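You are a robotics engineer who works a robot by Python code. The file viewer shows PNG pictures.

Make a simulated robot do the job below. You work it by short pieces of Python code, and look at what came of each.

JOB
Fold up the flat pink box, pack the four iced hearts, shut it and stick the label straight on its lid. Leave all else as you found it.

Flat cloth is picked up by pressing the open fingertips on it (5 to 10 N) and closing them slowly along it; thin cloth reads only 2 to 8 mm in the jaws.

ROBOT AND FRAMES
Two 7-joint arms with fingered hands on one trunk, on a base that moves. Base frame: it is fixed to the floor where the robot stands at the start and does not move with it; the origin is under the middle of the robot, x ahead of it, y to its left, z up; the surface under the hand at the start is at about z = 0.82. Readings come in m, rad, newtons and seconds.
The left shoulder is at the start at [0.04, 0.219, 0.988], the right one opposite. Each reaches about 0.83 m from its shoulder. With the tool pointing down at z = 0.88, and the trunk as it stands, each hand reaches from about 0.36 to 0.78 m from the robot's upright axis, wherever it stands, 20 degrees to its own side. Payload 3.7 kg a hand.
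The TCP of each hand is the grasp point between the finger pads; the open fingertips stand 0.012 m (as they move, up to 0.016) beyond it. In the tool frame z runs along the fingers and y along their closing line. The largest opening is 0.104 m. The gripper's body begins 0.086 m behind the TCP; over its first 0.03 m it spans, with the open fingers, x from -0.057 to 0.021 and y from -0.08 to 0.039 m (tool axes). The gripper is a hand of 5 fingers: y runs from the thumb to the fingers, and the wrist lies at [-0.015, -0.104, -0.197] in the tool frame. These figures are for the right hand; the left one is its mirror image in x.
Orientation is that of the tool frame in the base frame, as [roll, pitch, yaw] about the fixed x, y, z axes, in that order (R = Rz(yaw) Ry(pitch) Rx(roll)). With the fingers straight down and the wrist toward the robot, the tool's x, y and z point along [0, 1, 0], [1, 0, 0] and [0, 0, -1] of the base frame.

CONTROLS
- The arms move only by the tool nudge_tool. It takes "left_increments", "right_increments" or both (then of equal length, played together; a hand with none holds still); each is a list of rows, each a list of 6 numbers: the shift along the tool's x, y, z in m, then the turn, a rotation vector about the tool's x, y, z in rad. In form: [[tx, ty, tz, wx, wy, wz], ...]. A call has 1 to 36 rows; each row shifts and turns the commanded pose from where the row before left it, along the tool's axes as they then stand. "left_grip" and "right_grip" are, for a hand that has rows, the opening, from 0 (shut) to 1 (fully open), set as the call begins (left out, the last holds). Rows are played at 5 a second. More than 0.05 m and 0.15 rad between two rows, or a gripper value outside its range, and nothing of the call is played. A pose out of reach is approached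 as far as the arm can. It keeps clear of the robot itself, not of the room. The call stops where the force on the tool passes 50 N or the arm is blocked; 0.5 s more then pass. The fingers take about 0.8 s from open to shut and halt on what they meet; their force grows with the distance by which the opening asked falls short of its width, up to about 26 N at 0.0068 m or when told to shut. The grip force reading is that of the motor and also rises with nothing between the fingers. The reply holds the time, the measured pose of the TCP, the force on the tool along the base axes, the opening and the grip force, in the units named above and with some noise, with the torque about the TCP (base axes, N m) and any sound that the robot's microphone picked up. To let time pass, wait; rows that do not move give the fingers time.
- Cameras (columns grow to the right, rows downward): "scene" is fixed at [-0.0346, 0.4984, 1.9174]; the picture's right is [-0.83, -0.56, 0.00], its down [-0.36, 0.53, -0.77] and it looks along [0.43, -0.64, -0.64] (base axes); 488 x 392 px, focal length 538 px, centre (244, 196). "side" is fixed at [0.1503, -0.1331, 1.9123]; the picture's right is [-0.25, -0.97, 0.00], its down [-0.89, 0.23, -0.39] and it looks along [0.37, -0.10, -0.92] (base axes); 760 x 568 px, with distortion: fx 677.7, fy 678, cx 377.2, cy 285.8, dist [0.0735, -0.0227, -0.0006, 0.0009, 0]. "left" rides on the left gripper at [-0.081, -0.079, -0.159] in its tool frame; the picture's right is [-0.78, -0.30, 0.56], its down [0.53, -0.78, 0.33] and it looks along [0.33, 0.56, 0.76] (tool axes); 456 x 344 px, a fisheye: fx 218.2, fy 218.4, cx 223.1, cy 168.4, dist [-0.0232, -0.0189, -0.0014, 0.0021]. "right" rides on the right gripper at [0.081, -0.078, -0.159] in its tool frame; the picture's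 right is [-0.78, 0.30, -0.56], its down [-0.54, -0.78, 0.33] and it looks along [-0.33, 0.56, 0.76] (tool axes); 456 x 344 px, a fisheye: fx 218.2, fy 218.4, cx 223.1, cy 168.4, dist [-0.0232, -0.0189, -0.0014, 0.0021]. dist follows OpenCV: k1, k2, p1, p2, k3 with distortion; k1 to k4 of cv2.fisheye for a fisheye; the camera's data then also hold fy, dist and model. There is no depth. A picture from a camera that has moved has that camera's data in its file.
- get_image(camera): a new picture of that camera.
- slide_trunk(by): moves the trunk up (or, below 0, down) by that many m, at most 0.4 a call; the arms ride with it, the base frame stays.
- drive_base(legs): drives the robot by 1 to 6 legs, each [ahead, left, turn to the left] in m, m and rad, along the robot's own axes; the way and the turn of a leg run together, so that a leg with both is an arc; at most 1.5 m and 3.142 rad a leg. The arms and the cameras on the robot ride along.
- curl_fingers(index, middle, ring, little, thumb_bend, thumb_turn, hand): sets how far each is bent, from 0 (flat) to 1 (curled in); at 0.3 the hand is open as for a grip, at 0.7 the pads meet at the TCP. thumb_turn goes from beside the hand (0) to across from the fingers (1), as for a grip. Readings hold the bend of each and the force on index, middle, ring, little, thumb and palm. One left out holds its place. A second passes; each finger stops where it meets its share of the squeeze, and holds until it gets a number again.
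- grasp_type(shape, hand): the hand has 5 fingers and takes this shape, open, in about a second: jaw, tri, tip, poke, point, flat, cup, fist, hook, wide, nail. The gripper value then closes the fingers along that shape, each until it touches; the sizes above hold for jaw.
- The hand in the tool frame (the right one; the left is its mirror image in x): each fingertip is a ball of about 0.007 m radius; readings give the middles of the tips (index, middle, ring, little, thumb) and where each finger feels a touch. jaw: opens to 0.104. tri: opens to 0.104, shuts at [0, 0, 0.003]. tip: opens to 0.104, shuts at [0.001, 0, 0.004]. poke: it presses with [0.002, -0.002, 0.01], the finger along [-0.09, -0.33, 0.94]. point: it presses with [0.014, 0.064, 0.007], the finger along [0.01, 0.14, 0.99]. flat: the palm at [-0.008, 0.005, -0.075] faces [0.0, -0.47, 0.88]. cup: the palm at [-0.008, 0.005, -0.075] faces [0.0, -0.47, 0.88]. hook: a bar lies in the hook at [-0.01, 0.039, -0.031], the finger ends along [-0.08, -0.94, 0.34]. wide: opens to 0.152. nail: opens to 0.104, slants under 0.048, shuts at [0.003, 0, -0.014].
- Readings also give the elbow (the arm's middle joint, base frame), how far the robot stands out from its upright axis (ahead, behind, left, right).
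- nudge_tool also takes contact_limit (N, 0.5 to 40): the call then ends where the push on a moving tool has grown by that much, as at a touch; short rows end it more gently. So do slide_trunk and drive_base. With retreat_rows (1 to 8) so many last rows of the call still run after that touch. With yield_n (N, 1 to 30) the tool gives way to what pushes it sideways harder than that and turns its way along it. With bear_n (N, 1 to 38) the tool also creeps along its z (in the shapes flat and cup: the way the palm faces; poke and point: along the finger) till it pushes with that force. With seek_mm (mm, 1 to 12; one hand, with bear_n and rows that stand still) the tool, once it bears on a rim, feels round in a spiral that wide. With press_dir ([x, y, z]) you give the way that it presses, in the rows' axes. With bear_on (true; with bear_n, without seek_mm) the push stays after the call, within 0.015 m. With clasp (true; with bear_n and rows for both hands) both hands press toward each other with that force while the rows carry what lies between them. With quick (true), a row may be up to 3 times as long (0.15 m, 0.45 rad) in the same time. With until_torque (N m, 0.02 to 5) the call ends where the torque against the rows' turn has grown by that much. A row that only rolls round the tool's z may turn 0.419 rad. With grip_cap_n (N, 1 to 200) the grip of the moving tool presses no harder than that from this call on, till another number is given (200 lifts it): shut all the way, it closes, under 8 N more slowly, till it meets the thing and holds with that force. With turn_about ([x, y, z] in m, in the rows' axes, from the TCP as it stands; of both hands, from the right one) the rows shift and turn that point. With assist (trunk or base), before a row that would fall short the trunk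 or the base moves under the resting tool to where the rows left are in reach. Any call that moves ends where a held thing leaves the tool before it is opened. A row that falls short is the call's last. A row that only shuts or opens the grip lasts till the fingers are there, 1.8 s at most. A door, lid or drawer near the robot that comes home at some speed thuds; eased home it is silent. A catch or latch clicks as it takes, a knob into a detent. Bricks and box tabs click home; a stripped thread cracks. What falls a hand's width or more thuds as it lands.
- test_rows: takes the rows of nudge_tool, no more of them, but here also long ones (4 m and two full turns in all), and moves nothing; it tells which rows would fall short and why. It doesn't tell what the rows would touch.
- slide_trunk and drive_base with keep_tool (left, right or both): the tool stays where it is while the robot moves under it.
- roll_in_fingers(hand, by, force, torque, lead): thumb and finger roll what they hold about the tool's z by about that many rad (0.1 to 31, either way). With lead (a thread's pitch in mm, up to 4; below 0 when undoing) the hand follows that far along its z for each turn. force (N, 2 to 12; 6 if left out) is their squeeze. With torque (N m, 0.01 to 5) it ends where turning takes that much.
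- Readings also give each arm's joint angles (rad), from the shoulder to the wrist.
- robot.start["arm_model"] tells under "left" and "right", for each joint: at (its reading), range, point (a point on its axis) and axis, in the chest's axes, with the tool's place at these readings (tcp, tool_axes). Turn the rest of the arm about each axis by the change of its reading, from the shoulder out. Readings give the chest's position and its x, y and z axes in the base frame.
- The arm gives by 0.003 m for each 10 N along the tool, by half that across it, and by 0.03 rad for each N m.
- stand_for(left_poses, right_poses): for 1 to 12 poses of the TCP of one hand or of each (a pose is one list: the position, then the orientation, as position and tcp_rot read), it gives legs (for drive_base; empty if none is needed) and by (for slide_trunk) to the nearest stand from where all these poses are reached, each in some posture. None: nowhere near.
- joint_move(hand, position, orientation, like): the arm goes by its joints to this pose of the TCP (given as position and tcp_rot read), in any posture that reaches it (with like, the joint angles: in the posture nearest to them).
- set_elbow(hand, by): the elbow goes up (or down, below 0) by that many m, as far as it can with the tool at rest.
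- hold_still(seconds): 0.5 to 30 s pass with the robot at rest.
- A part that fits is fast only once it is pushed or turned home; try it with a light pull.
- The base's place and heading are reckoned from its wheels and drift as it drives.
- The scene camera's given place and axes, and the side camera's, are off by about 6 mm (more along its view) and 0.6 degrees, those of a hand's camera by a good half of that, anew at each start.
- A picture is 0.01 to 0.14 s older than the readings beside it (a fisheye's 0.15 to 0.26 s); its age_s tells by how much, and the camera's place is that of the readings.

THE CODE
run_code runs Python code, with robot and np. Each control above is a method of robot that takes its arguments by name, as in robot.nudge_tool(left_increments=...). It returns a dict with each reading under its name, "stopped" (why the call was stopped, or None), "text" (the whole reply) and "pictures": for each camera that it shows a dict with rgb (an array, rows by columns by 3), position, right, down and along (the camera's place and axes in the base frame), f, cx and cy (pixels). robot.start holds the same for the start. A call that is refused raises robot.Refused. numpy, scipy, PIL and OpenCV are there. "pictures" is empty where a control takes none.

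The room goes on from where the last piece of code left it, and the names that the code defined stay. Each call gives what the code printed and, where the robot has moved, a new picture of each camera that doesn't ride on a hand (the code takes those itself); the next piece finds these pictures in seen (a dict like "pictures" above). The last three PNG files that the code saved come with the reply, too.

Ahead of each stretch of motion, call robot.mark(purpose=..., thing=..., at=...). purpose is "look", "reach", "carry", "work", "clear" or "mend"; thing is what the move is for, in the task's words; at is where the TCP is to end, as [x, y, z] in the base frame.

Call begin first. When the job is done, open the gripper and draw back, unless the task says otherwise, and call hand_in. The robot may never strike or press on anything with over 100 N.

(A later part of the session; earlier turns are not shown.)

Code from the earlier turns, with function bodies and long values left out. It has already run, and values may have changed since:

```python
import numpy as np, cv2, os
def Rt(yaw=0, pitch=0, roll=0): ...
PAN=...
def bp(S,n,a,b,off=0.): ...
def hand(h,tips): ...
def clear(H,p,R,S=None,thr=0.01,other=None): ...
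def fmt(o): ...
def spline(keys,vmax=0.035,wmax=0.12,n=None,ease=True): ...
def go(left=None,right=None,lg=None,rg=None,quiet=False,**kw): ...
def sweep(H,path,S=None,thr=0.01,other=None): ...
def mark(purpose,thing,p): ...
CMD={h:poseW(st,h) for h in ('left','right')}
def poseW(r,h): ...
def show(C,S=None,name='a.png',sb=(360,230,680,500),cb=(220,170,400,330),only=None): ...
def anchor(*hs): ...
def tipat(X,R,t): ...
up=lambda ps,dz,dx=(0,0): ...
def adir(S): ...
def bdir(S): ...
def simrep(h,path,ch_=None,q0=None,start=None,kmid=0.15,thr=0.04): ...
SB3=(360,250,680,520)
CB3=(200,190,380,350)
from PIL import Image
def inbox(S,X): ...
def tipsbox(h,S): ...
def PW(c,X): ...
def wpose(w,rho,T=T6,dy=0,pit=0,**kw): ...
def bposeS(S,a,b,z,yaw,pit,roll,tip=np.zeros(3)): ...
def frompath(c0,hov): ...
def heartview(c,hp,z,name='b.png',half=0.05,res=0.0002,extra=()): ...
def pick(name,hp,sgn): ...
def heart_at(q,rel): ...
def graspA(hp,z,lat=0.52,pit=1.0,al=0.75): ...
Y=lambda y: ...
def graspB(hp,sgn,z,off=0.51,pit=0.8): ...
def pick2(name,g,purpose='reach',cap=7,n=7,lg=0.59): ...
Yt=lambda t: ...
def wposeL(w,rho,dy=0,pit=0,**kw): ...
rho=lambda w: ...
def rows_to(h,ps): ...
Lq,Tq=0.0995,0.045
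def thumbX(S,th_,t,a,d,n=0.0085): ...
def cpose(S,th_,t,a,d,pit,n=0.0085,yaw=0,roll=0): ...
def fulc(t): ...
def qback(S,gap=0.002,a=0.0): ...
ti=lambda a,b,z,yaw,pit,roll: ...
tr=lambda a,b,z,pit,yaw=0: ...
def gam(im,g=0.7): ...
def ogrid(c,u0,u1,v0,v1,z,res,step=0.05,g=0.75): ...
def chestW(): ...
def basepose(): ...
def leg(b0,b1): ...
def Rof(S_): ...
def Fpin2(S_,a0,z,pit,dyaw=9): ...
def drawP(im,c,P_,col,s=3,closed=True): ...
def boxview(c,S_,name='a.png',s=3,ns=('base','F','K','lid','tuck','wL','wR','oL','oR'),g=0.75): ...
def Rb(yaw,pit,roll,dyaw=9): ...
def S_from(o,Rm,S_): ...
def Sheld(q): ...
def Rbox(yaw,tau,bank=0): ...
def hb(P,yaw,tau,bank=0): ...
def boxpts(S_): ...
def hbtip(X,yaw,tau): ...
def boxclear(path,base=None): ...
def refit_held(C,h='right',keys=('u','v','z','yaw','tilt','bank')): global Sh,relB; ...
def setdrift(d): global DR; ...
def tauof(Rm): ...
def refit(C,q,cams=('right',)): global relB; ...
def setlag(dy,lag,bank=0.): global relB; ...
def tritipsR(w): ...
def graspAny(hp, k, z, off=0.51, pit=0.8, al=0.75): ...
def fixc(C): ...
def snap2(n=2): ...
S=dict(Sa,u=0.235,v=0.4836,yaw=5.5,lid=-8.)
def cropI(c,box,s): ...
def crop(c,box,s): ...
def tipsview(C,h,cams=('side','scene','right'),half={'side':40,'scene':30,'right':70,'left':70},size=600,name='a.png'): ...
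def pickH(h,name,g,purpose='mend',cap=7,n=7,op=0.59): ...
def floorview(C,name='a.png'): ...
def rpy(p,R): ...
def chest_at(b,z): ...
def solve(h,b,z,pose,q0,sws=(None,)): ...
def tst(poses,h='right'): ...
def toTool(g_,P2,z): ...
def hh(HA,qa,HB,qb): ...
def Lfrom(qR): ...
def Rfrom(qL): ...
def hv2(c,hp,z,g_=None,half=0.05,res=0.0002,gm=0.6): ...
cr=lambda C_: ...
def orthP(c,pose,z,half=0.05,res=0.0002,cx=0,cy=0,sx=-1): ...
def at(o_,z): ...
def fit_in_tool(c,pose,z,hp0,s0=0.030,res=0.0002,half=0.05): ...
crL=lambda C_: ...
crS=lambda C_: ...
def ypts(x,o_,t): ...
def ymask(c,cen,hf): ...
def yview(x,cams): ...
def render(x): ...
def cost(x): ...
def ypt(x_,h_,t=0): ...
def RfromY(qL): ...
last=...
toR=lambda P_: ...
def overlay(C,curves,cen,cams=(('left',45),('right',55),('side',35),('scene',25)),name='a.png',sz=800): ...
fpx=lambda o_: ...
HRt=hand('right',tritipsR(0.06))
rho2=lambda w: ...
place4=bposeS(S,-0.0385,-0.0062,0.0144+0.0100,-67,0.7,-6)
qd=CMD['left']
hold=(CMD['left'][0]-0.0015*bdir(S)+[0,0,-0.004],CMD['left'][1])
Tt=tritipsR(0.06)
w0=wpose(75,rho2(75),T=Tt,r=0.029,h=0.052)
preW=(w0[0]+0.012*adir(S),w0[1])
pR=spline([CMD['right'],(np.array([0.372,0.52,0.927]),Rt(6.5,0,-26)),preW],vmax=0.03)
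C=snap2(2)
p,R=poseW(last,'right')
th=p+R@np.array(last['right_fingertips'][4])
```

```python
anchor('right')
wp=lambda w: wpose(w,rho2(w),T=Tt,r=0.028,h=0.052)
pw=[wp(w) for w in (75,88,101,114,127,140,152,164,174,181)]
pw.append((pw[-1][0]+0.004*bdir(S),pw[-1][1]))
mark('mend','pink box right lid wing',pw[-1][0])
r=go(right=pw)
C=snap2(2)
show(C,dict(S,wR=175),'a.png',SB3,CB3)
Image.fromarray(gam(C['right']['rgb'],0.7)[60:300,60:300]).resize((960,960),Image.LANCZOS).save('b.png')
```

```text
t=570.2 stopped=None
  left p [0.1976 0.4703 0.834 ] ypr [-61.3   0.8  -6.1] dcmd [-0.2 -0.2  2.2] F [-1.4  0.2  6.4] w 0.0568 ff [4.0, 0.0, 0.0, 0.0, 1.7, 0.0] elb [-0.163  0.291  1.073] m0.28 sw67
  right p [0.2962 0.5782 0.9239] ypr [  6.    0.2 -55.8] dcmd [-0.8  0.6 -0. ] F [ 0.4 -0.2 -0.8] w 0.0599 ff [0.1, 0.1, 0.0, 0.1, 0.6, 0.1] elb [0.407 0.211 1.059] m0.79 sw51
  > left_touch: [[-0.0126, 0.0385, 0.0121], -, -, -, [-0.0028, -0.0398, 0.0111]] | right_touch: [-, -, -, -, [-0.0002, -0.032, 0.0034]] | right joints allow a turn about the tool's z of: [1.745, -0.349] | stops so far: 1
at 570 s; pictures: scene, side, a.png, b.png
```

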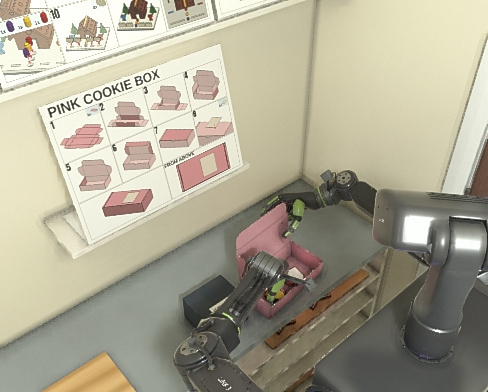

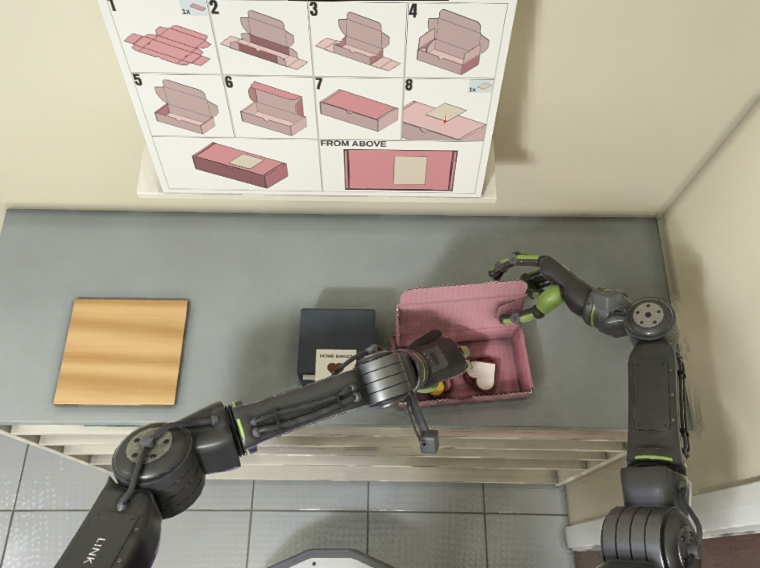

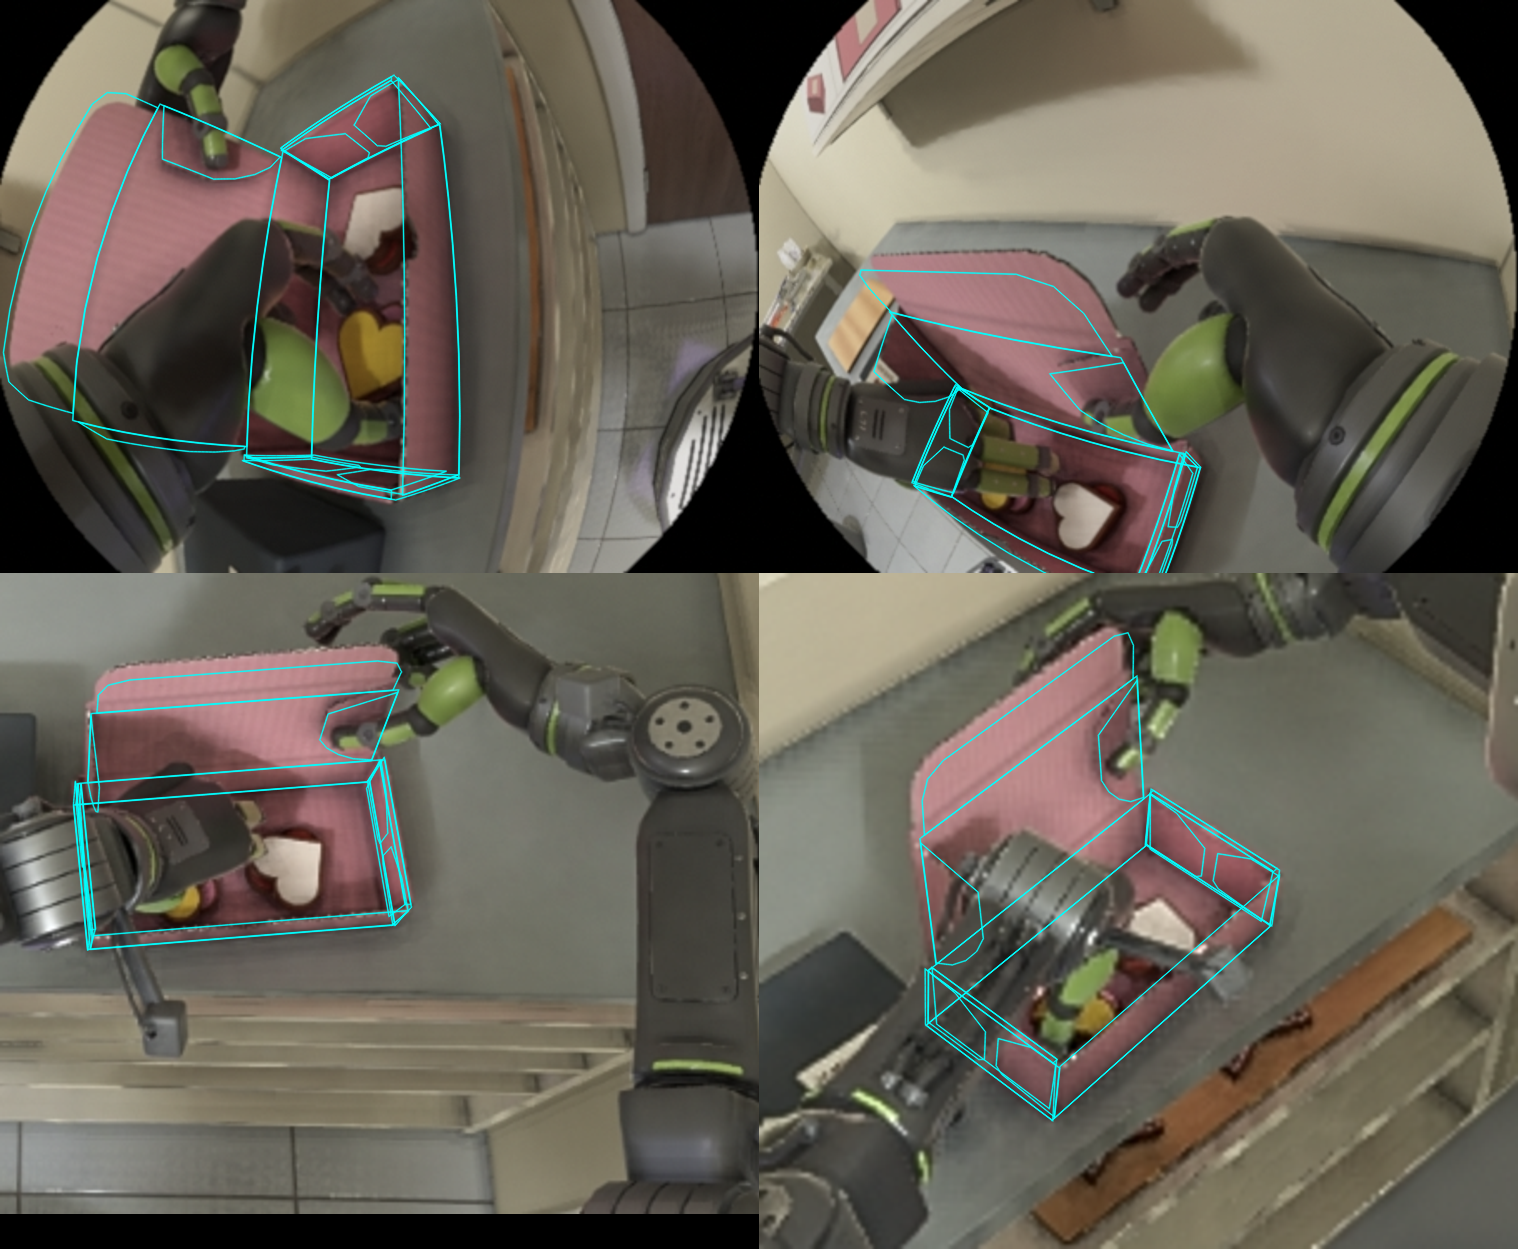

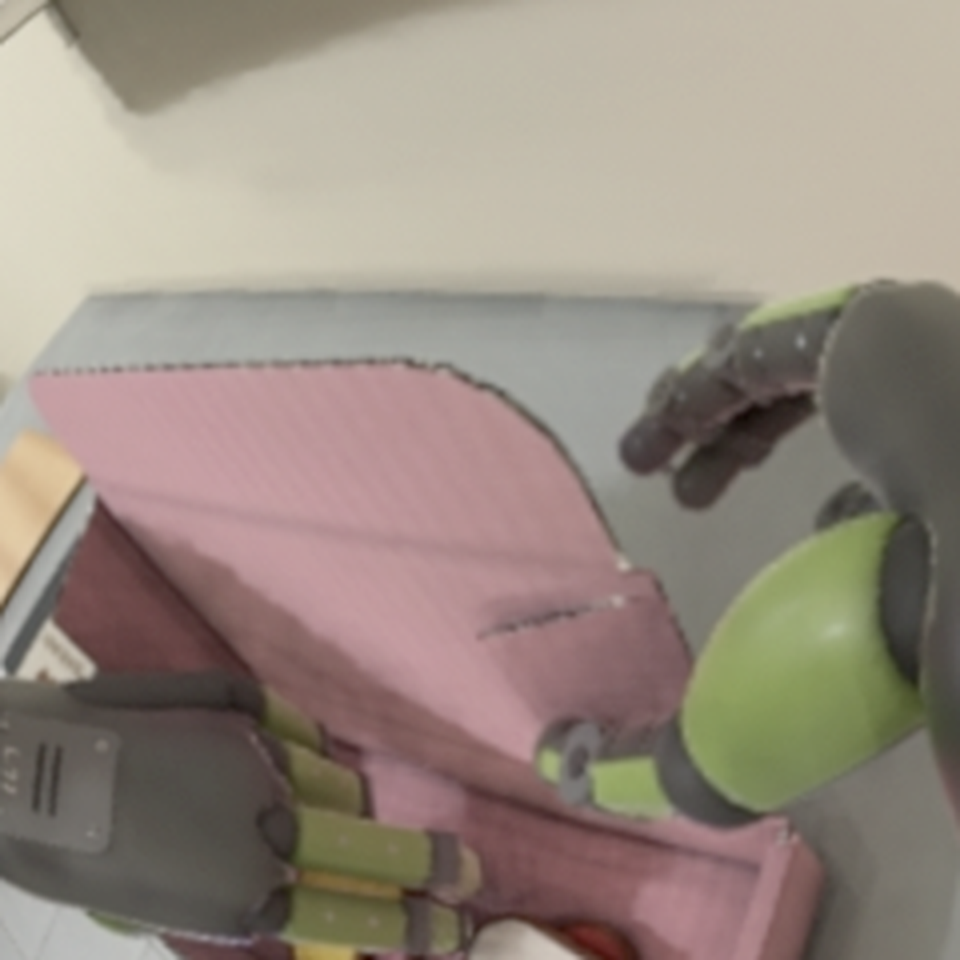

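```python
pb=[wp(w) for w in (178,160,140,120,100,82)]+[preW]
r=go(right=pb)
C=snap2(2)
for w_ in (92,):
    S_=dict(S,wR=w_)
    p,R=poseW(last,'right'); th=p+R@np.array(last['right_fingertips'][4])
    overlay(C,[(np.array([bp(dict(S,wR=w),'wR',a,b,0) for a,b in PAN['wR'][3]]),col) for w,col in ((80,(0,255,255)),(92,(255,255,0)))],th-0.02*adir(S),cams=(('left',45),('right',75),('side',40),('scene',35)),name='b.png',sz=700)
show(C,dict(S,wR=92),'a.png',SB3,CB3)
```

```text
t=572.7 stopped=None
  left p [0.1976 0.4705 0.8342] ypr [-61.3   1.1  -6. ] dcmd [-0.3  0.   2.4] F [ 0.1 -0.9  6. ] w 0.0534 ff [3.9, 0.0, 0.0, 0.1, 2.6, 0.0] elb [-0.166  0.29   1.075] m0.28 sw67
  right p [0.3519 0.5622 0.928 ] ypr [  5.5   0.1 -30.1] dcmd [-1.4  1.5  0.9] F [ 0.9 -0.3 -0.2] w 0.0607 ff [0.0, 0.1, 0.0, 0.1, 0.1, 0.0] elb [0.457 0.177 1.092] m1.02 sw64
  > left_touch: [[-0.0128, 0.0342, 0.0121], -, -, -, [-0.0032, -0.0391, 0.0112]] | right joints allow a turn about the tool's z of: [2.094, -0.698] | stops so far: 1
at 573 s; pictures: scene, side, b.png, a.png
```

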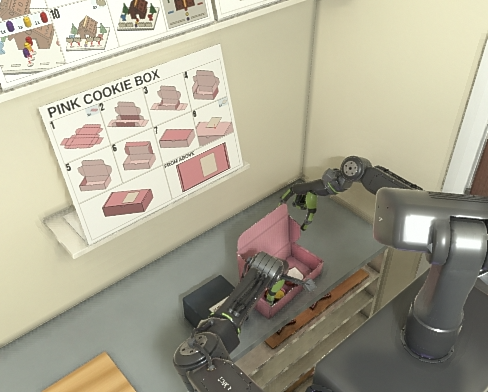

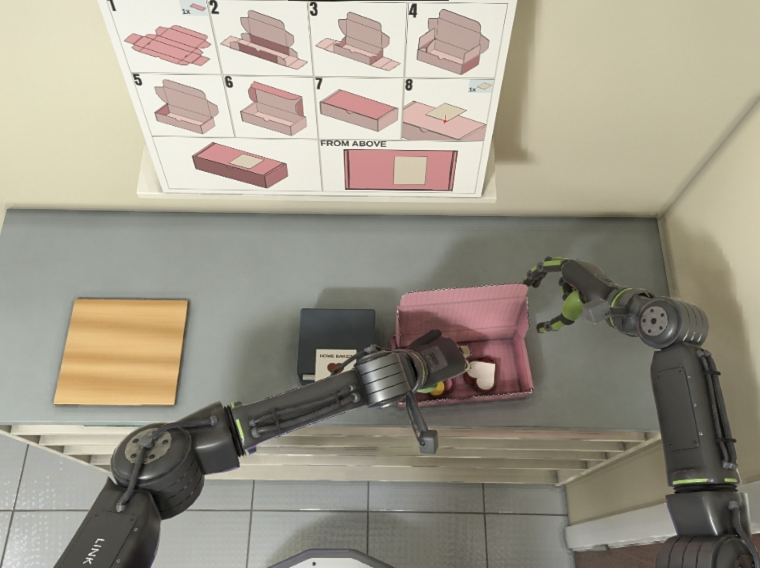

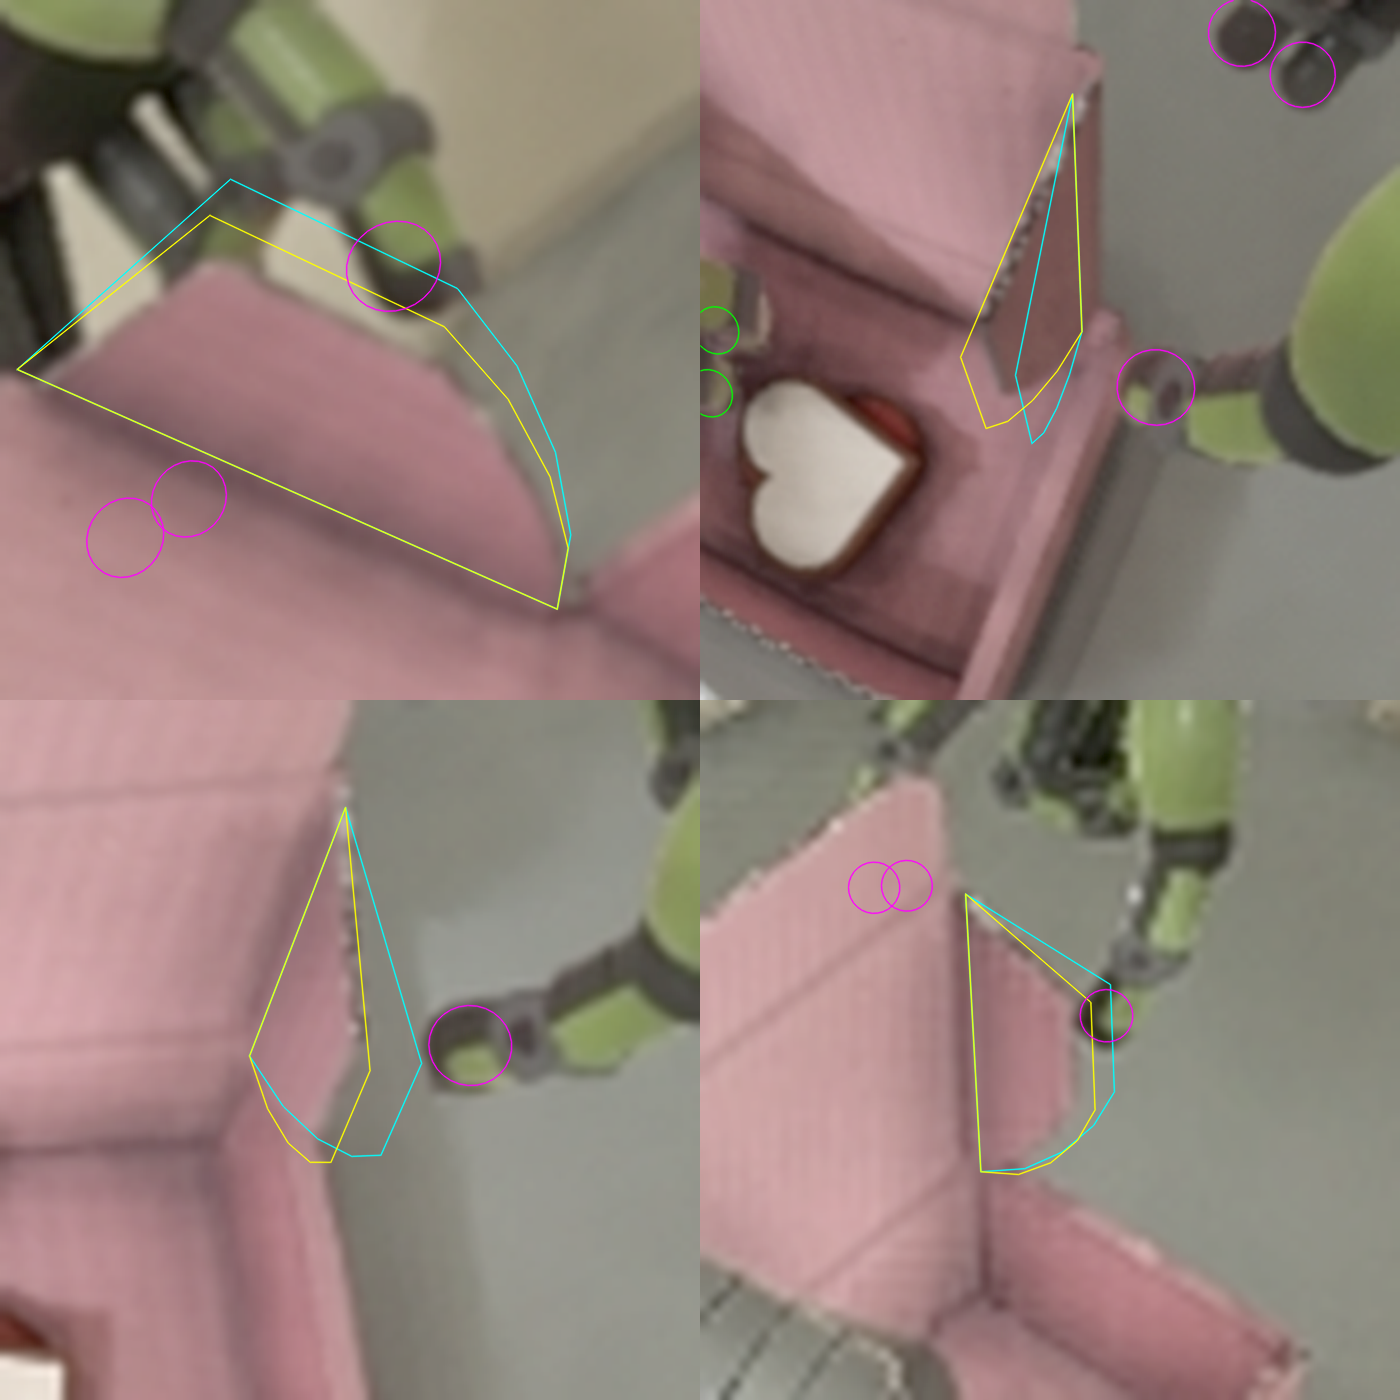

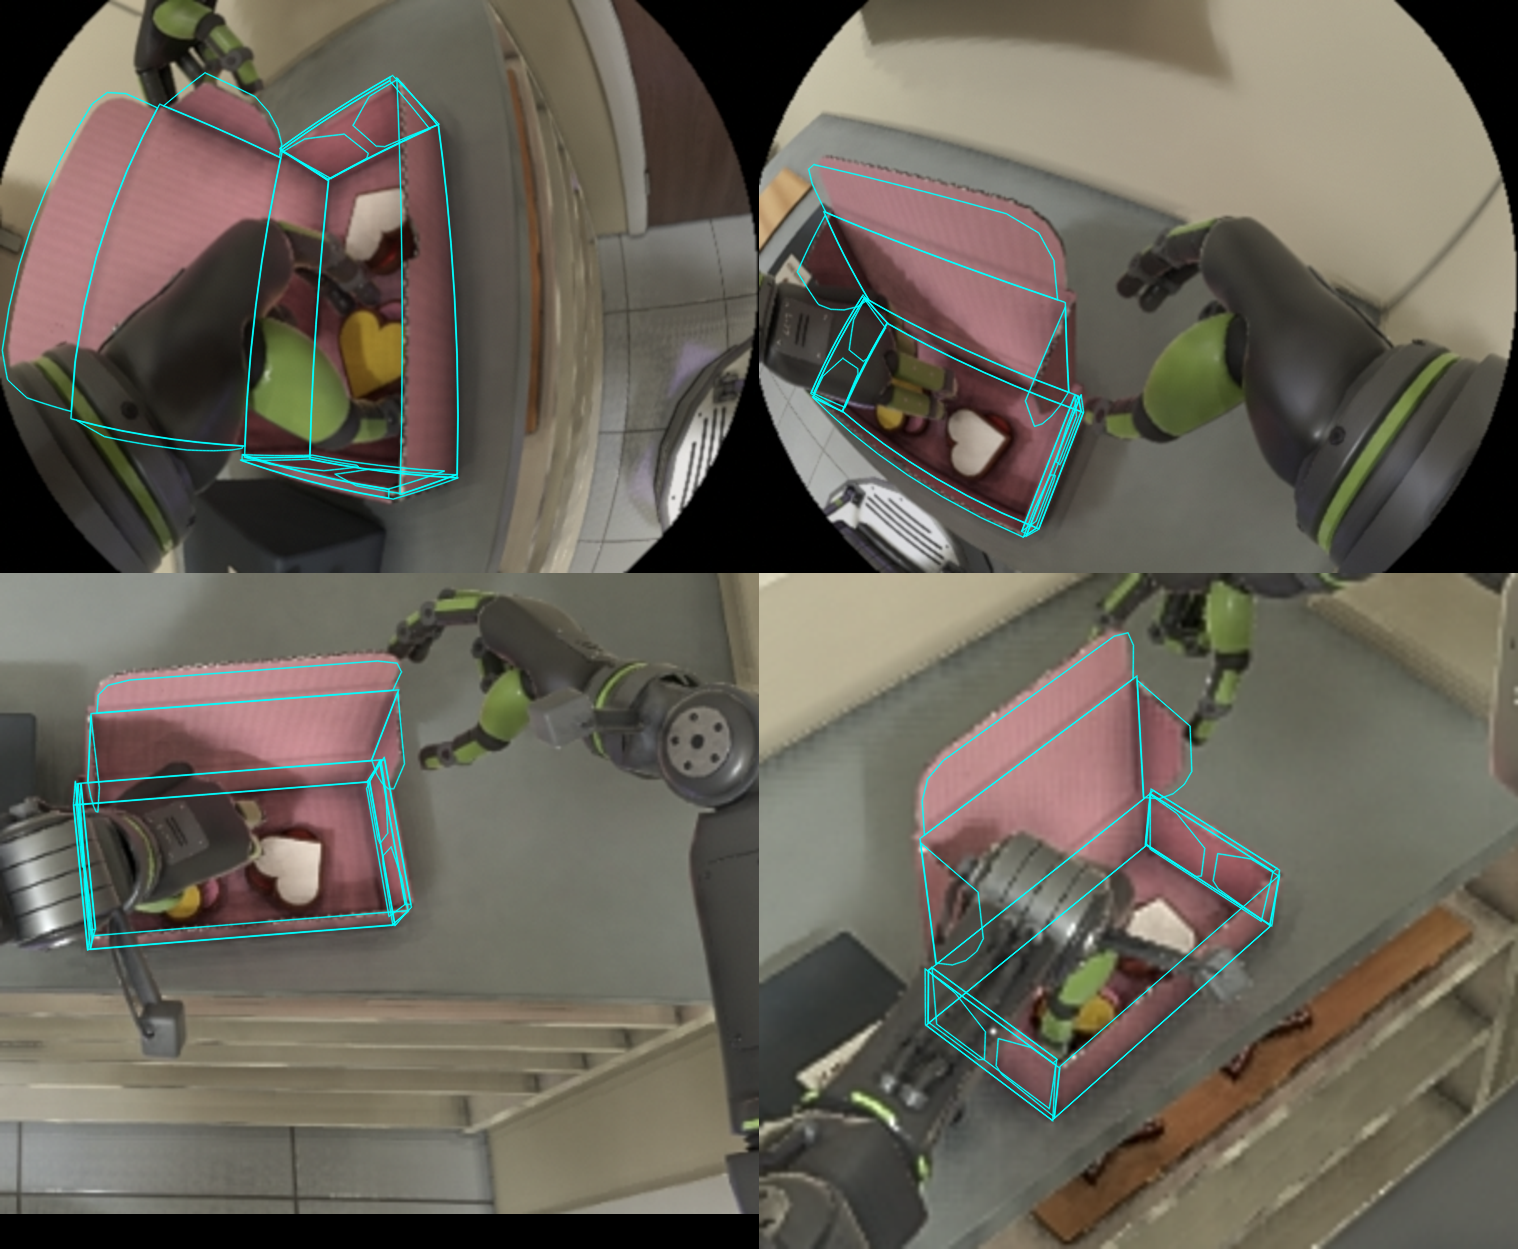

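```python
S['wR']=95.0; S['lid']=-10.5; S['tuck']=3.0
def tipsW(w):
    y=w/2+0.007; dz_=-0.016*max(0,(w-0.104)/0.048)**1.5
    return np.array([[0.006,y,0.0035+dz_],[-0.011,y,0.004+dz_],[-0.028,y+0.001,0+dz_],[-0.043,y-0.002,-0.019+dz_],[0,-y-0.001,0.002+dz_]])
HW152,HW130,HW105=[hand('right',tipsW(w)) for w in (0.152,0.13,0.1046)]
anchor('right')
print('open here',fmt(clear(HW152,*CMD['right'],S,thr=0.03)))
for a,h_,rl in [(0.080,0.034,-45),(0.082,0.033,-42),(0.084,0.032,-40)]:
    cq=bposeS(S,a,0,h_,0,0,rl); T=inbox(S,cq[0]+tipsW(0.1046)@cq[1].T); print(a,h_,rl,T[:,[0,2]].round(4).tolist())
    out={}
    for th,t in [(-10.5,3),(10,10),(30,12),(50,15),(70,15),(88,20),(80,60),(60,105),(90,90)]:
        for k,v in clear(HW105,*cq,dict(S,lid=th,tuck=t),thr=0.015).items():
            if k[0] in('lid','tuck','wR','counter','wallR','sR','oR') and v<out.get(k,(9,))[0]: out[k]=(round(v*1000,1),th) if (k not in out or v*1000<out[k][0]) else out[k]
    print(out)
print('Lq',Lq,[round(fulc(t),1) for t in (15,30,45,60,75,82,90)])
```

```text
open here 
0.08 0.034 -45 [[0.0733, 0.0358], [0.085, 0.0234], [0.0998, 0.0142], [0.1239, 0.017], [0.0786, 0.0326]]
{('counter', 'ring'): (np.float64(8.3), -10.5), ('counter', 'little'): (np.float64(11.1), -10.5), ('lid', 'middle1'): (np.float64(12.0), -10.5), ('lid', 'index1'): (np.float64(-8.9), -10.5), ('lid', 'index'): (np.float64(-8.9), -10.5), ('lid', 'middle'): (np.float64(7.9), -10.5), ('wR', 'middle1'): (np.float64(12.0), -10.5), ('wR', 'index1'): (np.float64(-8.9), -10.5), ('wR', 'index'): (np.float64(-8.9), -10.5), ('wR', 'middle'): (np.float64(8.4), -10.5), ('oR', 'ring'): (np.float64(0.7), -10.5), ('oR', 'middle'): (np.float64(4.2), -10.5), ('oR', 'index1'): (np.float64(4.1), 90), ('oR', 'thumb'): (np.float64(-3.0), -10.5), ('oR',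 'index'): (np.float64(4.1), 90), ('oR', 'little'): (np.float64(11.4), 90), ('oR', 'ring1'): (np.float64(14.7), -10.5), ('oR', 'middle1'): (np.float64(5.5), -10.5), ('oR', 'thumb1'): (np.float64(1.7), -10.5), ('sR', 'middle'): (np.float64(8.1), 90), ('sR', 'index1'): (np.float64(2.9), 90), ('sR', 'thumb'): (np.float64(-5.9), -10.5), ('sR', 'index'): (np.float64(2.1), 90), ('sR', 'middle1'): (np.float64(6.7), 90), ('sR', 'thumb1'): (np.float64(1.7), -10.5), ('wR', 'thumb'): (np.float64(-4.6), 88), ('wR', 'thumb1'): (np.float64(0.1), 80), ('lid', 'thumb'): (np.float64(-7.0), 88), ('lid', 'thumb1'): (np.float64(0.1), 80), ('tuck', 'thumb'): (np.float64(-6.7), 88), ('tuck', 'thumb1'): (np.float64(4.3), 80)}
0.082 0.033 -42 [[0.0752, 0.0344], [0.0875, 0.0227], [0.1028, 0.0143], [0.1267, 0.0184], [0.0807, 0.0315]]
{('counter', 'ring'): (np.float64(8.4), 90), ('counter', 'little'): (np.float64(12.5), 90), ('lid', 'middle1'): (np.float64(12.7), -10.5), ('lid', 'index1'): (np.float64(-8.5), -10.5), ('lid', 'index'): (np.float64(-8.5), -10.5), ('lid', 'middle'): (np.float64(8.4), -10.5), ('wR', 'middle1'): (np.float64(12.7), -10.5), ('wR', 'index1'): (np.float64(-8.5), -10.5), ('wR', 'index'): (np.float64(-8.5), -10.5), ('wR', 'middle'): (np.float64(8.8), -10.5), ('oR', 'ring'): (np.float64(0.6), -10.5), ('oR', 'middle'): (np.float64(3.9), -10.5), ('oR', 'index1'): (np.float64(3.7), -10.5), ('oR', 'thumb'): (np.float64(-3.8), -10.5), ('oR', 'index'): (np.float64(3.5), -10.5), ('oR', 'little'): (np.float64(14.1), 90), ('oR', 'middle1'): (np.float64(6.5), 90), ('oR', 'thumb1'): (np.float64(2.3), -10.5), ('sR', 'middle'): (np.float64(8.0), -10.5), ('sR', 'index1'): (np.float64(2.6), -10.5), ('sR', 'thumb'): (np.float64(-6.5), -10.5), ('sR', 'index'): (np.float64(1.4), -10.5), ('sR',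 'middle1'): (np.float64(7.5), -10.5), ('sR', 'thumb1'): (np.float64(2.3), -10.5), ('lid', 'palm'): (np.float64(14.9), 30), ('wR', 'palm'): (np.float64(14.9), 30), ('wR', 'thumb'): (np.float64(-4.1), 88), ('wR', 'thumb1'): (np.float64(0.5), 80), ('lid', 'thumb'): (np.float64(-6.9), 88), ('lid', 'thumb1'): (np.float64(0.5), 80), ('tuck', 'thumb'): (np.float64(-5.7), 88), ('tuck', 'thumb1'): (np.float64(4.6), 80)}
0.084 0.032 -40 [[0.0772, 0.0332], [0.0899, 0.0219], [0.1055, 0.014], [0.1292, 0.0189], [0.0827, 0.0305]]
{('counter', 'ring'): (np.float64(8.1), -10.5), ('counter', 'little'): (np.float64(13.0), -10.5), ('lid', 'middle1'): (np.float64(13.7), -10.5), ('lid', 'index1'): (np.float64(-7.5), -10.5), ('lid', 'index'): (np.float64(-7.7), -10.5), ('lid', 'middle'): (np.float64(9.3), 90), ('wR', 'middle1'): (np.float64(13.7), -10.5), ('wR', 'index1'): (np.float64(-7.5), -10.5), ('wR', 'index'): (np.float64(-7.5), -10.5), ('wR', 'middle'): (np.float64(9.7), -10.5), ('oR', 'ring'): (np.float64(0.6), 90), ('oR', 'middle'): (np.float64(3.4), 90), ('oR', 'index1'): (np.float64(2.9), 90), ('oR', 'thumb'): (np.float64(-5.1), -10.5), ('oR', 'index'): (np.float64(2.3), -10.5), ('oR', 'middle1'): (np.float64(7.4), -10.5), ('oR', 'thumb1'): (np.float64(2.6), 90), ('sR', 'middle'): (np.float64(8.3), -10.5), ('sR', 'index1'): (np.float64(1.9), -10.5), ('sR', 'thumb'): (np.float64(-7.2), -10.5), ('sR', 'index'): (np.float64(0.4), 90), ('sR', 'middle1'): (np.float64(8.5), 90), ('sR', 'thumb1'): (np.float64(2.6), 90), ('lid', 'palm'): (np.float64(14.7), 30), ('wR', 'palm'): (np.float64(14.7), 30), ('wR', 'thumb'): (np.float64(-3.5), 88), ('wR', 'thumb1'): (np.float64(1.3), 80), ('lid', 'thumb'): (np.float64(-6.3), 88), ('lid', 'thumb1'): (np.float64(1.3), 80), ('tuck', 'thumb'): (np.float64(-4.7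), 88), ('tuck', 'thumb1'): (np.float64(5.4), 80)}
Lq 0.0995 [np.float64(89.2), np.float64(88.2), np.float64(87.0), np.float64(85.0), np.float64(81.0), np.float64(77.5), np.float64(71.1)]
at 573 s; pictures: none, as the robot has not moved
```

```python
print([(str(n),np.round(p,3).tolist(),round(float(r_),3)) for p,r_,n in zip(*HW105) if str(n) in('thumb','thumb1','index','index1')])
def minmap(H,q_,states,names,thr=0.015):
    out={}
    for st_ in states:
        for k,v in clear(H,*q_,dict(S,**st_),thr=thr).items():
            if k[0] in names and v<out.get(k,9): out[k]=v
    return ' '.join('%s/%s:%d'%(k[0],k[1],round(v*1000)) for k,v in sorted(out.items()))
states=[dict(lid=th,tuck=t) for th,t in [(-10.5,3),(10,10),(30,12),(50,15),(70,15),(88,20),(85,45),(80,75),(60,105),(90,90)]]
for a,h_,rl in [(0.090,0.036,-50),(0.094,0.036,-55),(0.096,0.037,-60),(0.096,0.030,-45),(0.098,0.04,-65)]:
    cq=bposeS(S,a,0,h_,0,0,rl); T=inbox(S,cq[0]+tipsW(0.1046)@cq[1].T); print(a,h_,rl,T[:,[0,2]].round(3).tolist())
    print('   ',minmap(HW105,cq,states,('lid','tuck','wR','counter','wallR','sR','frame')))
```

```text
[('index1', [0.01, 0.026, -0.066], 0.01), ('index1', [0.01, 0.029, -0.062], 0.01), ('index1', [0.009, 0.033, -0.058], 0.01), ('index1', [0.009, 0.036, -0.054], 0.01), ('index1', [0.009, 0.04, -0.05], 0.009), ('index1', [0.009, 0.043, -0.045], 0.009), ('index1', [0.008, 0.047, -0.041], 0.009), ('index1', [0.008, 0.05, -0.037], 0.009), ('index1', [0.008, 0.054, -0.033], 0.009), ('index', [0.008, 0.054, -0.033], 0.009), ('index', [0.008, 0.054, -0.028], 0.009), ('index', [0.007, 0.055, -0.023], 0.008), ('index', [0.007, 0.056, -0.017], 0.008), ('index', [0.007, 0.057, -0.012], 0.008), ('index', [0.007, 0.058, -0.007], 0.008), ('index', [0.006, 0.058, -0.002], 0.007),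 ('index', [0.006, 0.059, 0.003], 0.007), ('thumb1', [0.002, -0.027, -0.085], 0.018), ('thumb1', [0.002, -0.029, -0.08], 0.017), ('thumb1', [0.002, -0.031, -0.075], 0.017), ('thumb1', [0.002, -0.033, -0.069], 0.016), ('thumb1', [0.002, -0.035, -0.064], 0.015), ('thumb1', [0.001, -0.037, -0.059], 0.014), ('thumb1', [0.001, -0.039, -0.054], 0.013), ('thumb1', [0.001, -0.041, -0.048], 0.013), ('thumb1', [0.001, -0.043, -0.043], 0.012), ('thumb', [0.001, -0.043, -0.043], 0.01), ('thumb', [0.001, -0.045, -0.038], 0.01), ('thumb', [0.001, -0.047, -0.033], 0.009), ('thumb', [0.001, -0.049, -0.028], 0.009), ('thumb', [0.001, -0.051, -0.023], 0.009), ('thumb', [0.0, -0.053, -0.018], 0.008), ('thumb', [0.0, -0.055, -0.013], 0.008), ('thumb', [0.0, -0.056, -0.008], 0.008), ('thumb', [0.0, -0.058, -0.003], 0.007), ('thumb', [0.0, -0.06, 0.002], 0.007)]
0.09 0.036 -50 [[0.083, 0.038], [0.094, 0.025], [0.108, 0.015], [0.132, 0.015], [0.088, 0.035]]
    counter/little:9 counter/ring:9 lid/index:-4 lid/index1:4 lid/middle:12 lid/thumb:-1 lid/thumb1:13 sR/index:-2 sR/index1:3 sR/middle:11 sR/thumb:-7 sR/thumb1:9 tuck/thumb:-7 wR/index:-4 wR/index1:4 wR/middle:10 wR/thumb:1 wR/thumb1:13
0.094 0.036 -55 [[0.088, 0.039], [0.097, 0.025], [0.11, 0.013], [0.134, 0.012], [0.092, 0.035]]
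    counter/little:6 counter/ring:7 lid/index:-2 lid/index1:10 lid/middle:15 lid/thumb:2 sR/index:-3 sR/index1:5 sR/middle:13 sR/thumb:-3 sR/thumb1:13 tuck/thumb:-6 wR/index:-2 wR/index1:10 wR/middle:11 wR/thumb:4
0.096 0.037 -60 [[0.09, 0.04], [0.098, 0.025], [0.11, 0.013], [0.134, 0.009], [0.094, 0.036]]
    counter/little:3 counter/ring:7 lid/index:-1 lid/index1:14 lid/thumb:4 sR/index:-3 sR/index1:8 sR/middle:14 sR/thumb:-1 tuck/thumb:-5 wR/index:0 wR/index1:14 wR/middle:11 wR/thumb:6
0.096 0.03 -45 [[0.089, 0.032], [0.101, 0.019], [0.116, 0.01], [0.14, 0.013], [0.095, 0.029]]
    counter/little:7 counter/middle:14 counter/ring:4 lid/index:-1 lid/index1:7 lid/thumb:4 sR/index:-4 sR/index1:2 sR/thumb:-1 sR/thumb1:10 tuck/thumb:-1 wR/index:0 wR/index1:7 wR/middle:15 wR/thumb:5
0.098 0.04 -65 [[0.092, 0.044], [0.099, 0.028], [0.11, 0.015], [0.133, 0.009], [0.096, 0.039]]
    counter/little:3 counter/little1:13 counter/ring:9 lid/index:0 lid/middle:14 lid/thumb:4 sR/index:-2 sR/index1:12 sR/middle:14 sR/thumb:0 tuck/thumb:-4 wR/index:0 wR/middle:10 wR/thumb:6 wallR/wrist:14
at 573 s; pictures: none, as the robot has not moved
```

```python
Rc=Rt(S['yaw']+2,3,-48)
clampQ=tipat(bp(S,'base',0.099,-0.0600,0.027),Rc,tipsW(0.1046)[4])
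print(inbox(S,clampQ[0]),inbox(S,clampQ[0]+tipsW(0.1046)@Rc.T).round(4).tolist())
print(minmap(HW105,clampQ,states,('lid','tuck','wR','counter','wallR','sR','frame','F','K','oR')))
preC=(clampQ[0]-0.022*Rc[:,2],Rc)
pC=spline([CMD['right'],(np.array([0.378,0.515,0.895]),Rt(7,1,-40)),preC],vmax=0.025)
sweep(HW130,pC,S,thr=0.02); sweep(HW152,pC[:3],S,thr=0.02); oR=simrep('right',pC+[clampQ],thr=0.06)
```

```text
[0.1007 0.0002 0.0304] [[0.0944, 0.0594, 0.0346], [0.1053, 0.0598, 0.0217], [0.1197, 0.0611, 0.0118], [0.1438, 0.058, 0.0132], [0.099, -0.06, 0.027]]
F/thumb:-4 K/index:-3 K/index1:10 K/middle:1 K/ring:11 counter/little:7 counter/ring:6 lid/index:2 lid/index1:13 lid/thumb:9 oR/index:-4 oR/index1:7 oR/middle:0 oR/ring:9 oR/thumb:-4 oR/thumb1:15 sR/index:-2 sR/index1:8 sR/thumb:4 sR/thumb1:15 tuck/thumb:4 wR/index:3 wR/index1:13 wR/thumb:10
clear(6 rows): F/thumb:18@5 K/index:16@5 eFR/thumb:18@5 eKR/index:16@5 iR/index:18@5 lid/index:19@5 oR/index:14@5 oR/thumb:18@5 sR/index:16@5 sR/thumb:20@5 wR/index:19@5 wallR/wrist:11@3
clear(3 rows): wallR/wrist:18@2
right margin 0.65@5 links: wallR:17@3 frame:41@3 | end elbow [0.378 0.13  0.977] q [ 0.36  0.52  0.22  1.11  1.39 -1.33 -0.34]
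at 573 s; pictures: none, as the robot has not moved
```

```python
preC=(clampQ[0]-0.018*Rc[:,2],Rc)
mark('reach','pink box',clampQ[0])
r=robot.grasp_type(shape='wide',hand='right'); last=r
pC=spline([CMD['right'],(np.array([0.368,0.52,0.895]),Rt(7,1,-38)),preC],vmax=0.025)
r=go(right=pC,rg=0.82)
print(last['right_fingertips'],tipsbox('right',S))
C=snap2(2)
show(C,S,'a.png',SB3,CB3)
p,R=poseW(last,'right')
crv=[(np.array([bp(S,n_,a,b,0) for a,b in PAN[n_][3]]),(255,255,0)) for n_ in ('oR',)]
overlay(C,crv,p,cams=(('left',70),('right',100),('side',55),('scene',45)),name='b.png',sz=750)
```

```text
t=575.3 stopped=None
  left p [0.1976 0.4705 0.8342] ypr [-61.3   1.1  -6. ] dcmd [-0.3  0.   2.4] F [-0.4 -0.   6.6] w 0.0533 ff [4.2, 0.1, 0.0, 0.0, 2.5, 0.1] elb [-0.166  0.29   1.075] m0.28 sw67
  right p [0.3503 0.4889 0.8622] ypr [  7.8   3.2 -47.8] dcmd [ 1.7 -1.8 -0.9] F [-0.   0.1  0.6] w 0.1248 ff [0.0, 0.0, 0.1, 0.0, 0.0, 0.1] elb [0.459 0.119 1.045] m0.84 sw66
  > left_touch: [[-0.0129, 0.035, 0.0118], -, -, -, [-0.0023, -0.0393, 0.0113]] | right joints allow a turn about the tool's z of: [2.269, -0.524] | stops so far: 1
[[0.0056, 0.0696, -0.0029], [-0.0114, 0.0695, -0.002], [-0.0268, 0.0695, -0.0061], [-0.0434, 0.0671, -0.0256], [0.001, -0.0705, -0.0037]] [[-0.0086, 0.0671, 0.0503], [-0.0194, 0.0675, 0.0371], [-0.0328, 0.0678, 0.0285], [-0.0583, 0.0653, 0.0292], [-0.012, -0.0728, 0.0421]]
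at 575 s; pictures: scene, side, a.png, b.png
```

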